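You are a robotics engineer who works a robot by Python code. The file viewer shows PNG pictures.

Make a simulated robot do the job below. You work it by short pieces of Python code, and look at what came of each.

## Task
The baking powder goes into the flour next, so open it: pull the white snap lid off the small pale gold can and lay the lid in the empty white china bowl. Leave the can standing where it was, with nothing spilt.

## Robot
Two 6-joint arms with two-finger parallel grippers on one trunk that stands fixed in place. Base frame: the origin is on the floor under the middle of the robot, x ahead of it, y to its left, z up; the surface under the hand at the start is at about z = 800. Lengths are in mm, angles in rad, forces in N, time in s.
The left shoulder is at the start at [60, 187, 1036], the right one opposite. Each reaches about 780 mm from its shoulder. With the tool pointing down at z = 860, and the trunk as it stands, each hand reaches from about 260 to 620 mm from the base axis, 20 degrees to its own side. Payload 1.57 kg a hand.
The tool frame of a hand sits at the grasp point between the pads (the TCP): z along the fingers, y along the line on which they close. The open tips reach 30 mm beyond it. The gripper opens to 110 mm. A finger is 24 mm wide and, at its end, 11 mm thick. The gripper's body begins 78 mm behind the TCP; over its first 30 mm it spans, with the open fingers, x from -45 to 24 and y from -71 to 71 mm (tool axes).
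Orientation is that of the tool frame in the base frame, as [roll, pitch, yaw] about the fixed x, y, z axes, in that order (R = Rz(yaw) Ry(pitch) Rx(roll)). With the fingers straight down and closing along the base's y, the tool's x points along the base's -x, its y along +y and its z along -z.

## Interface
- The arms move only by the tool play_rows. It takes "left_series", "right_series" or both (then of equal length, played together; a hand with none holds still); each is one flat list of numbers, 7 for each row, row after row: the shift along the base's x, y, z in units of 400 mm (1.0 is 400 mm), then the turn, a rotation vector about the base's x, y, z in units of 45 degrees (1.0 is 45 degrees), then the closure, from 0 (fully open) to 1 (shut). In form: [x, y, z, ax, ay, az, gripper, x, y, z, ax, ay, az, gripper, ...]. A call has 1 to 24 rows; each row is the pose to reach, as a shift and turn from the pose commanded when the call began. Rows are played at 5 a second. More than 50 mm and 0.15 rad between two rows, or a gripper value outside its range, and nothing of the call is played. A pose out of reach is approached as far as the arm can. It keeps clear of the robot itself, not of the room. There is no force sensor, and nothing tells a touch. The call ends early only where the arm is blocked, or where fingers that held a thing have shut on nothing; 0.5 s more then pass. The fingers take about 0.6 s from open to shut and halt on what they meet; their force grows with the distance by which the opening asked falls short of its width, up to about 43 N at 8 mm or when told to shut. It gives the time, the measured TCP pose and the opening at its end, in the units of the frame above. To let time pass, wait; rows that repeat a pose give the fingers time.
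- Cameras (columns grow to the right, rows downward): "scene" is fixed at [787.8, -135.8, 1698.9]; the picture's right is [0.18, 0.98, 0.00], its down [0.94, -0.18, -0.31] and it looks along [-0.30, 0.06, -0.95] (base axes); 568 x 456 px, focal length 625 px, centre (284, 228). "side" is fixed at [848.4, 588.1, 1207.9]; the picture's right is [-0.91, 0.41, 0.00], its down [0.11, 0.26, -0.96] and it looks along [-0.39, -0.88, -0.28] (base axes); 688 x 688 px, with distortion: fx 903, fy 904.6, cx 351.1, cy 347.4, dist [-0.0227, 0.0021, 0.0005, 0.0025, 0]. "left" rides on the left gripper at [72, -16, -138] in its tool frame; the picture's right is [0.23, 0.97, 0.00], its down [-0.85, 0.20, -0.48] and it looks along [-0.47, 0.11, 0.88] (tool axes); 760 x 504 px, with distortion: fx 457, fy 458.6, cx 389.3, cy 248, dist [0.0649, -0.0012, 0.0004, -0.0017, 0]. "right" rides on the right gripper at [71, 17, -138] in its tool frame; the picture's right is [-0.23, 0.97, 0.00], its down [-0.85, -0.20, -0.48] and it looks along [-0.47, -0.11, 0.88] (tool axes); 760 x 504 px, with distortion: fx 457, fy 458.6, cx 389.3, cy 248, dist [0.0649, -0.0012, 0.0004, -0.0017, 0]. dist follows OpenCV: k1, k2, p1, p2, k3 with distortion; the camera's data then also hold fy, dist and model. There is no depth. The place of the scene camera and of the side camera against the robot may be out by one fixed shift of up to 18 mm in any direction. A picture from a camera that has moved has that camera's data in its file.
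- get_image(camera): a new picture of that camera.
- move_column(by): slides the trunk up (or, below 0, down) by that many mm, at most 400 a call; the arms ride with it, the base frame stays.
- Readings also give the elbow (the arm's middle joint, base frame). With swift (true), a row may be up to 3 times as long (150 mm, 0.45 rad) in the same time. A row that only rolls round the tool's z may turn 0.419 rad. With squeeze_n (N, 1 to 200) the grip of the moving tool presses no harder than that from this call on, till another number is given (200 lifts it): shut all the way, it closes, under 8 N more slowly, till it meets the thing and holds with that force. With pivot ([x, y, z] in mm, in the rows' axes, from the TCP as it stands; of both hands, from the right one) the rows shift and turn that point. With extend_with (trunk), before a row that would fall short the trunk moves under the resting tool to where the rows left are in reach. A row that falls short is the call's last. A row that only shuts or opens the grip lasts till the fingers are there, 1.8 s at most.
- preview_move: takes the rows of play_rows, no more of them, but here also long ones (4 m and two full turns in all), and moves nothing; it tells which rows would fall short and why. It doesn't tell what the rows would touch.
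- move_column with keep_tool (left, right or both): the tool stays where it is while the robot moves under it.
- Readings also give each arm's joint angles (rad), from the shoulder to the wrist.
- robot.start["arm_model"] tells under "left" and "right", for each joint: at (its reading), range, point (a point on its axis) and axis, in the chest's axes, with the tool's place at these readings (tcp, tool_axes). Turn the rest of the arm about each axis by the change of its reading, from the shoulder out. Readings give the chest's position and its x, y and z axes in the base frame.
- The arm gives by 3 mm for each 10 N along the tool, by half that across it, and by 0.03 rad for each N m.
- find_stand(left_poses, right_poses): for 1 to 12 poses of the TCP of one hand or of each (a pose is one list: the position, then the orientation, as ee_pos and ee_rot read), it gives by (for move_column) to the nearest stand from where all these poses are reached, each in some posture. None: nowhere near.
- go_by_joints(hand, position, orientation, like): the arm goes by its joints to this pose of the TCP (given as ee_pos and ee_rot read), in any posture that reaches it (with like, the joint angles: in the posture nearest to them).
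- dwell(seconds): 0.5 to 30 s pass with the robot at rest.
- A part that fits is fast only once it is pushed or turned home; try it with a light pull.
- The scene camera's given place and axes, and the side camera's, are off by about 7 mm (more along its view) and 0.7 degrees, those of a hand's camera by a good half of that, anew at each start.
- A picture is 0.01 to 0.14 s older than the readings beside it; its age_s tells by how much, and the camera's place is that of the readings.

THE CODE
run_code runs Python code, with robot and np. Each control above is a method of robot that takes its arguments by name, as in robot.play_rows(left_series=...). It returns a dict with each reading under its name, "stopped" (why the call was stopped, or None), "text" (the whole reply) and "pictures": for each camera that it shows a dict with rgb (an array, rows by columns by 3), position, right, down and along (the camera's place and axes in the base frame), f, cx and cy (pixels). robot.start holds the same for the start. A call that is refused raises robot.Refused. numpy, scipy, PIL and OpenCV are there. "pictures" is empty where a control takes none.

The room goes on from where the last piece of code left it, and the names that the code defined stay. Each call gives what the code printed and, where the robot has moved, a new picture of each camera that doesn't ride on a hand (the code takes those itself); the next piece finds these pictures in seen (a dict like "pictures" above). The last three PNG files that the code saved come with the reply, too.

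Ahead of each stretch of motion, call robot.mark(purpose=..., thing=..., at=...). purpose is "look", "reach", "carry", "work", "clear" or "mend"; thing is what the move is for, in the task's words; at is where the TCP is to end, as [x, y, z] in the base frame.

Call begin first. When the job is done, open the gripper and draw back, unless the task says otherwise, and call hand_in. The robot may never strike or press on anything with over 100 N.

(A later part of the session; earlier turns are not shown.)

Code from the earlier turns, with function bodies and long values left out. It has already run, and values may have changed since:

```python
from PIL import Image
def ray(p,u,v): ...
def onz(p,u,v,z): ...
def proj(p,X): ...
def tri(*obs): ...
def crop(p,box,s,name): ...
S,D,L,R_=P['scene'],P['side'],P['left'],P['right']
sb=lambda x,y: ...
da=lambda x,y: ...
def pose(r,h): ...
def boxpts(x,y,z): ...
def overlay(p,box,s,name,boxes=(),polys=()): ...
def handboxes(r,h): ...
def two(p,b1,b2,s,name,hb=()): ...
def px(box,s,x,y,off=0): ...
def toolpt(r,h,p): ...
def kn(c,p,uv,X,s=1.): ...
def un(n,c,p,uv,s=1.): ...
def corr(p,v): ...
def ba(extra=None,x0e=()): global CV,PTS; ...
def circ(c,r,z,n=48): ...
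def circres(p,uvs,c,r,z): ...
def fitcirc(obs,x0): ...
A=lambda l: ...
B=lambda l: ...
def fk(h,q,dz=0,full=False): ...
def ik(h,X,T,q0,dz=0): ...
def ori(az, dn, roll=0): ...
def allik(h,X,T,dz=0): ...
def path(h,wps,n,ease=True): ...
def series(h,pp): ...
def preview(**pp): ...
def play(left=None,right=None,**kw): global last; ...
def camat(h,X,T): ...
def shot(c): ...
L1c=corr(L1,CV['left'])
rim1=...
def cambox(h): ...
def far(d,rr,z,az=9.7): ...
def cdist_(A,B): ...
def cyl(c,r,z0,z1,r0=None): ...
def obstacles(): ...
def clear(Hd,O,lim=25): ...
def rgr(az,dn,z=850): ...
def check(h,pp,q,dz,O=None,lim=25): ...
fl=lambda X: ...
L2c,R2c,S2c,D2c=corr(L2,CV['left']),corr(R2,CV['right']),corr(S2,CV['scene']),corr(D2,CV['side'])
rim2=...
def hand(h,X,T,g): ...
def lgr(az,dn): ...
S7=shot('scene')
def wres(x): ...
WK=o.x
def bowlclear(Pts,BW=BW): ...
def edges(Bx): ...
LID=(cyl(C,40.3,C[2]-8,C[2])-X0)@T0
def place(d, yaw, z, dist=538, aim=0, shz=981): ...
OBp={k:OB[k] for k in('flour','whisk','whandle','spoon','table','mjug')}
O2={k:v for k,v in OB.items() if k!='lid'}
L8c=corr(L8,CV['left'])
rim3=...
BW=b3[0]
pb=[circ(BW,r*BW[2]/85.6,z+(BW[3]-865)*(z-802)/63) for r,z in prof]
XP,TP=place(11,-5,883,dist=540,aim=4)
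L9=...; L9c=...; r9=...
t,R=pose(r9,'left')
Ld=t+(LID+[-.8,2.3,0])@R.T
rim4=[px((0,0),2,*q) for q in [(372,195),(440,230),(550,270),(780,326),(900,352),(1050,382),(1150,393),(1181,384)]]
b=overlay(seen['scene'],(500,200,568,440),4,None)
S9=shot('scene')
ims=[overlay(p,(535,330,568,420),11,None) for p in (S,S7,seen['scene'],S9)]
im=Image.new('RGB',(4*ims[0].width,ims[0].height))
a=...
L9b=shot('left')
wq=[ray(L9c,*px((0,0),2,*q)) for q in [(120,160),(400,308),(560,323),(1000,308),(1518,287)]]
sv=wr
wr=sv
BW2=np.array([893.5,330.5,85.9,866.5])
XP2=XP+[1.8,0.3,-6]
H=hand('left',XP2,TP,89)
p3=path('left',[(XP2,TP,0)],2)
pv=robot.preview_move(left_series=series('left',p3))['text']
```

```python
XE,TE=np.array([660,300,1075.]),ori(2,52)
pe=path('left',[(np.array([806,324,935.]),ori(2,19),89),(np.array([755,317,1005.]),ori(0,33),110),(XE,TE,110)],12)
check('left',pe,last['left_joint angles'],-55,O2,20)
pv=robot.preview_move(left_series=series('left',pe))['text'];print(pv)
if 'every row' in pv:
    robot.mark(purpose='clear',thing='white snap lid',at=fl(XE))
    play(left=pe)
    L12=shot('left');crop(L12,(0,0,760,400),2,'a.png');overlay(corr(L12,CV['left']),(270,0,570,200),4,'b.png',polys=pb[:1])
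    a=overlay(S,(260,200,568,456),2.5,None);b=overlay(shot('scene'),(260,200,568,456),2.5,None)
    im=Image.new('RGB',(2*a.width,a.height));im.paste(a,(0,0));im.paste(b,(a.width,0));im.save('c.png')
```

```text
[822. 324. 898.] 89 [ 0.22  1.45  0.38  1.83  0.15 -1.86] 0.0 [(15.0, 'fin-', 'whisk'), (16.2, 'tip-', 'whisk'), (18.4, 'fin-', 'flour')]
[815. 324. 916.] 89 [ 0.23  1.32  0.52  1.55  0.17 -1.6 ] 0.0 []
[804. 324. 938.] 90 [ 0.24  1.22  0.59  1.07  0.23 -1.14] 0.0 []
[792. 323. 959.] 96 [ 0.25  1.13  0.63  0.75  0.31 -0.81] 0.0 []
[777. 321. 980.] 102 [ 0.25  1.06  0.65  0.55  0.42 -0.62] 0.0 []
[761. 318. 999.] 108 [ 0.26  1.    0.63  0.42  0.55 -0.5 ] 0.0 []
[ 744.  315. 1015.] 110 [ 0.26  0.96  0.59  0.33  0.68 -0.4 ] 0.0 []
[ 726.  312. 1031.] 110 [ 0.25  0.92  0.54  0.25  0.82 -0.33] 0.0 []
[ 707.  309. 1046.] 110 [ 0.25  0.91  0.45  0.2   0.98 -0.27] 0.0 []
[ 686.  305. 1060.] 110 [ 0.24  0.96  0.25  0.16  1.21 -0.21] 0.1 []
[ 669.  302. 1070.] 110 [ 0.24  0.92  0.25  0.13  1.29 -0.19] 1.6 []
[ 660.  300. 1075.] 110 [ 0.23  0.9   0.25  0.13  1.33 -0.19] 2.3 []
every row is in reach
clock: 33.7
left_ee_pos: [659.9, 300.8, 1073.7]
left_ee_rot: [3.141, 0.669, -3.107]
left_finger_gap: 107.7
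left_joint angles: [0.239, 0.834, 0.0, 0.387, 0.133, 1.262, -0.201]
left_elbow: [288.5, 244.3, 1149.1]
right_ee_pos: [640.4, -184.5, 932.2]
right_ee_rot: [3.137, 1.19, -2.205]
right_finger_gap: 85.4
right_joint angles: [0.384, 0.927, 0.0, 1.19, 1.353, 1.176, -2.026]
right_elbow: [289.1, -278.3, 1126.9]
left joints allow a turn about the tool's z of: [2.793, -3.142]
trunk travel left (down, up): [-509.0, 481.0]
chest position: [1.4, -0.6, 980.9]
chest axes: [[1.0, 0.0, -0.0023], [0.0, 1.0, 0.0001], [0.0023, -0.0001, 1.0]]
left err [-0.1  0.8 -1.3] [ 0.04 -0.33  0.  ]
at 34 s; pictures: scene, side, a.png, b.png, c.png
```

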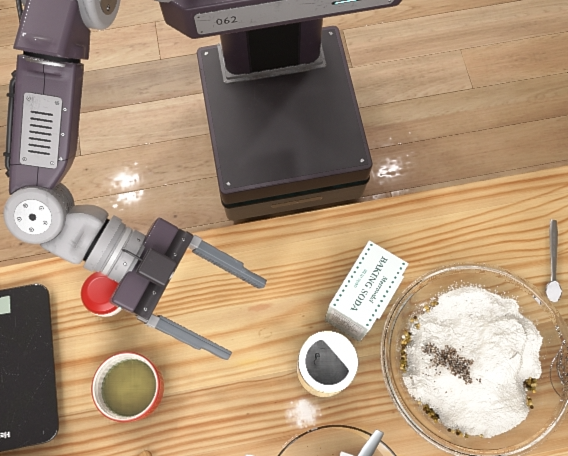

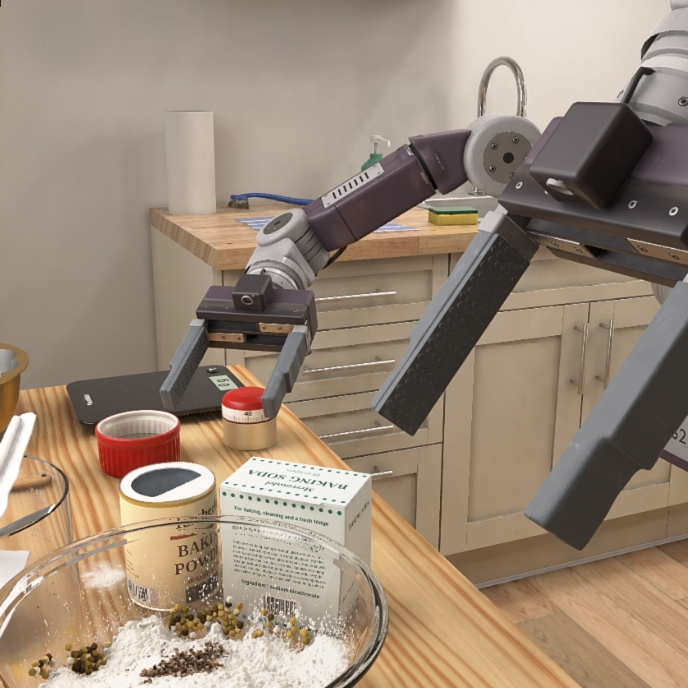

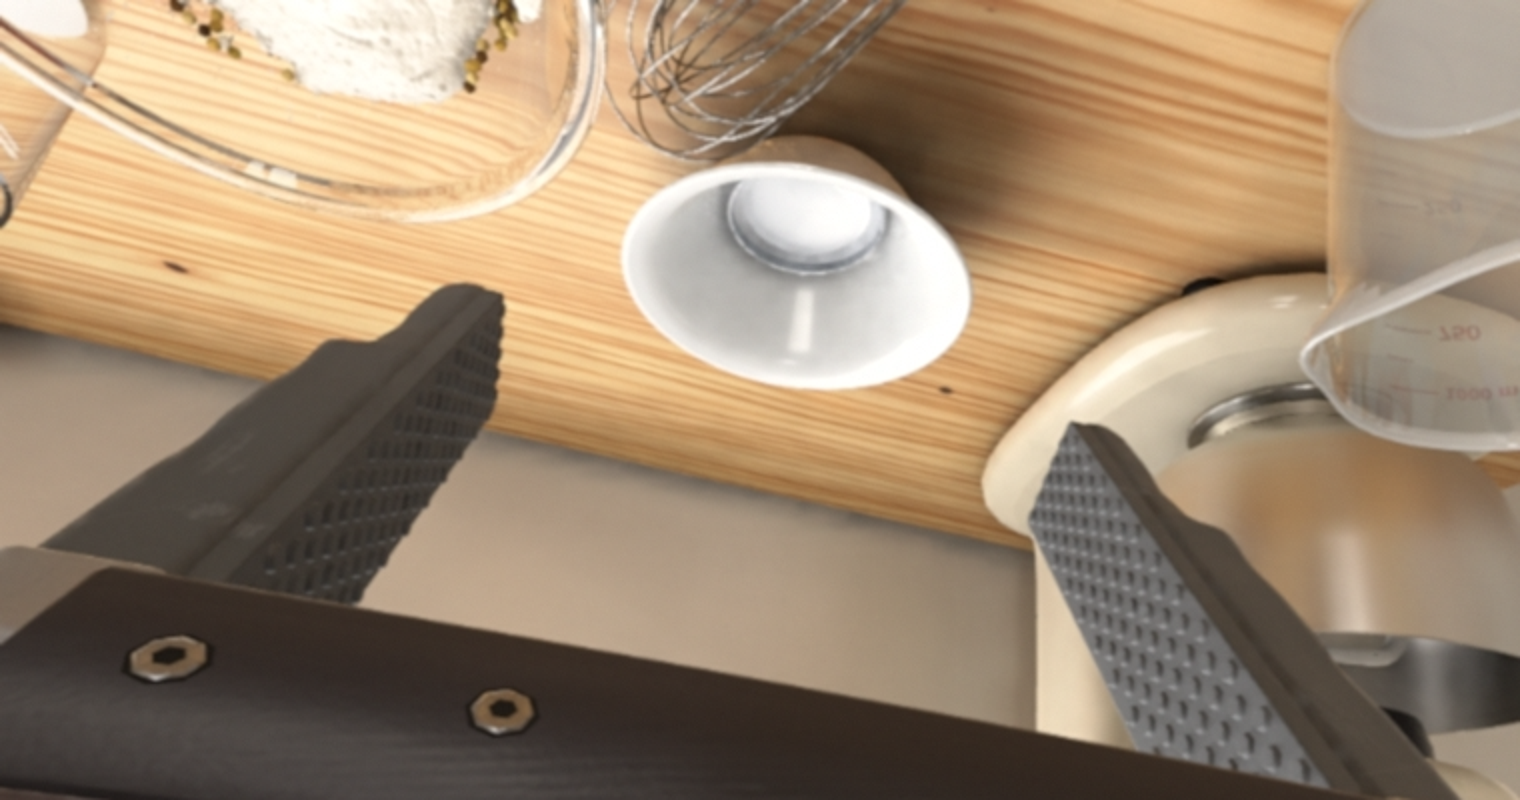

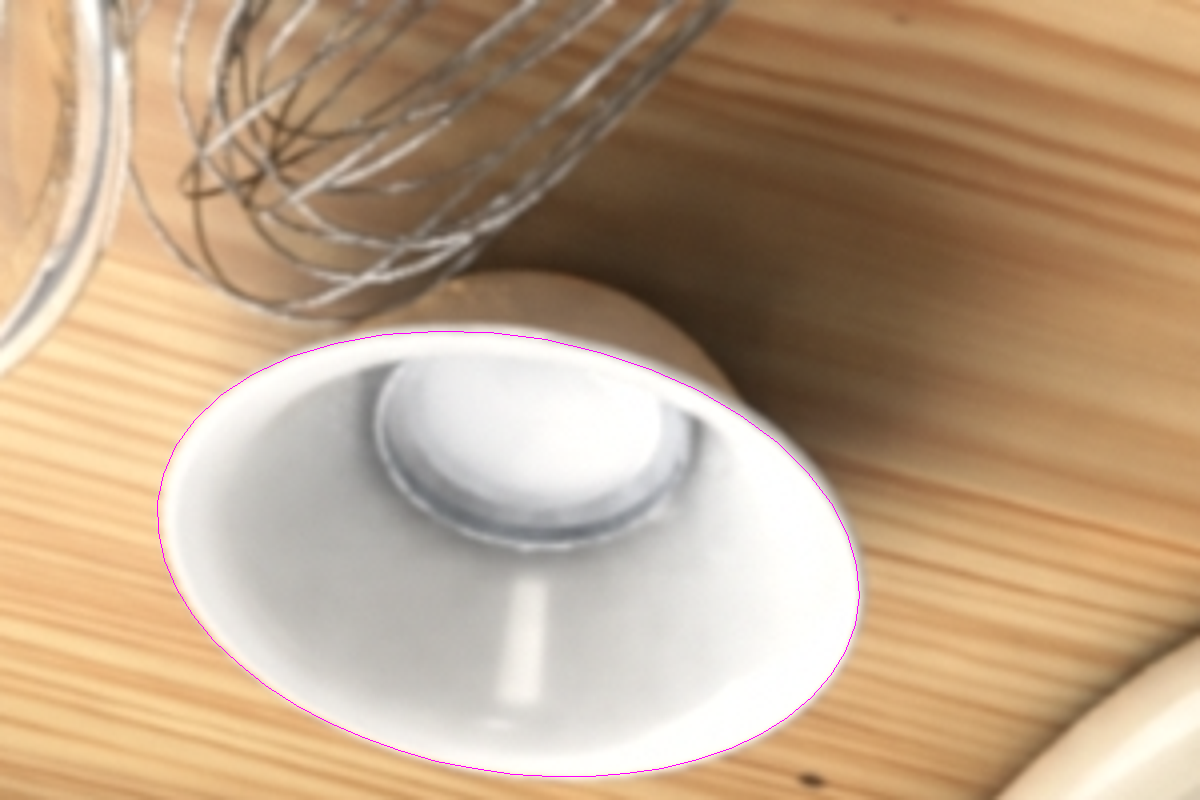

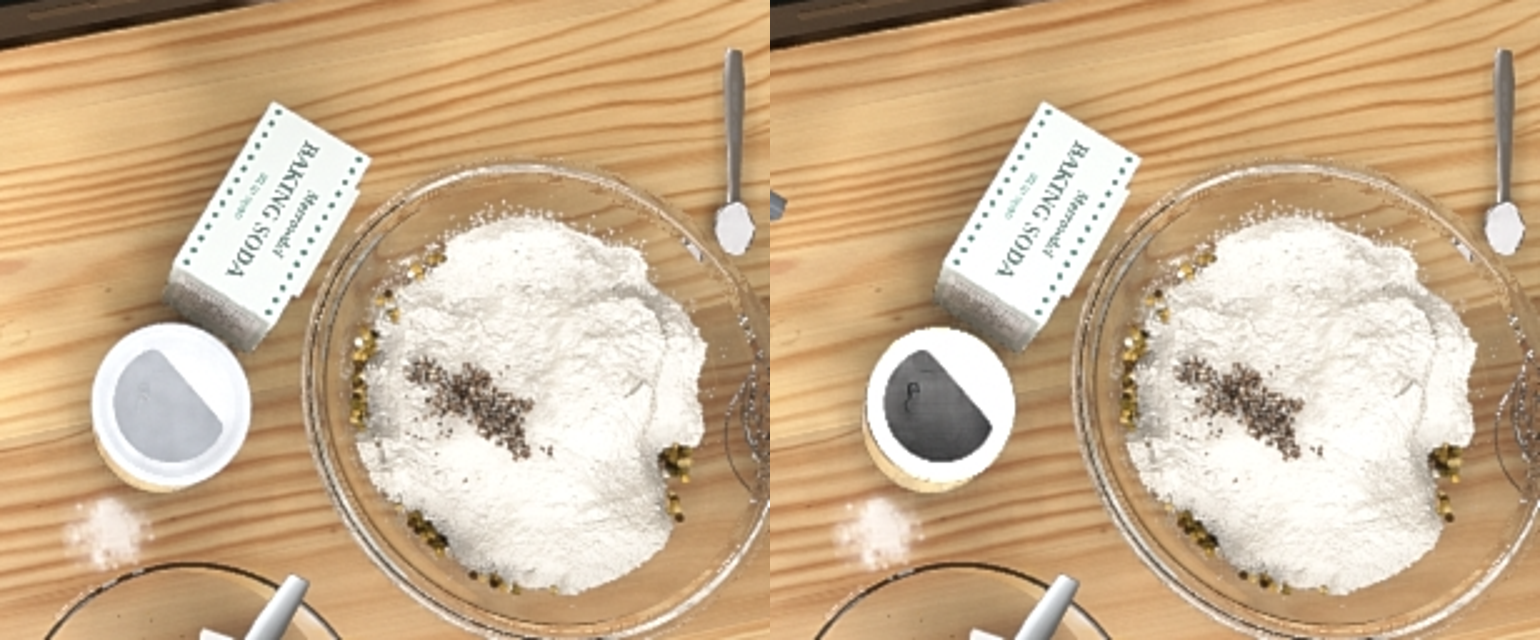

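Request:
hand_in()

```text
Handed in.
```

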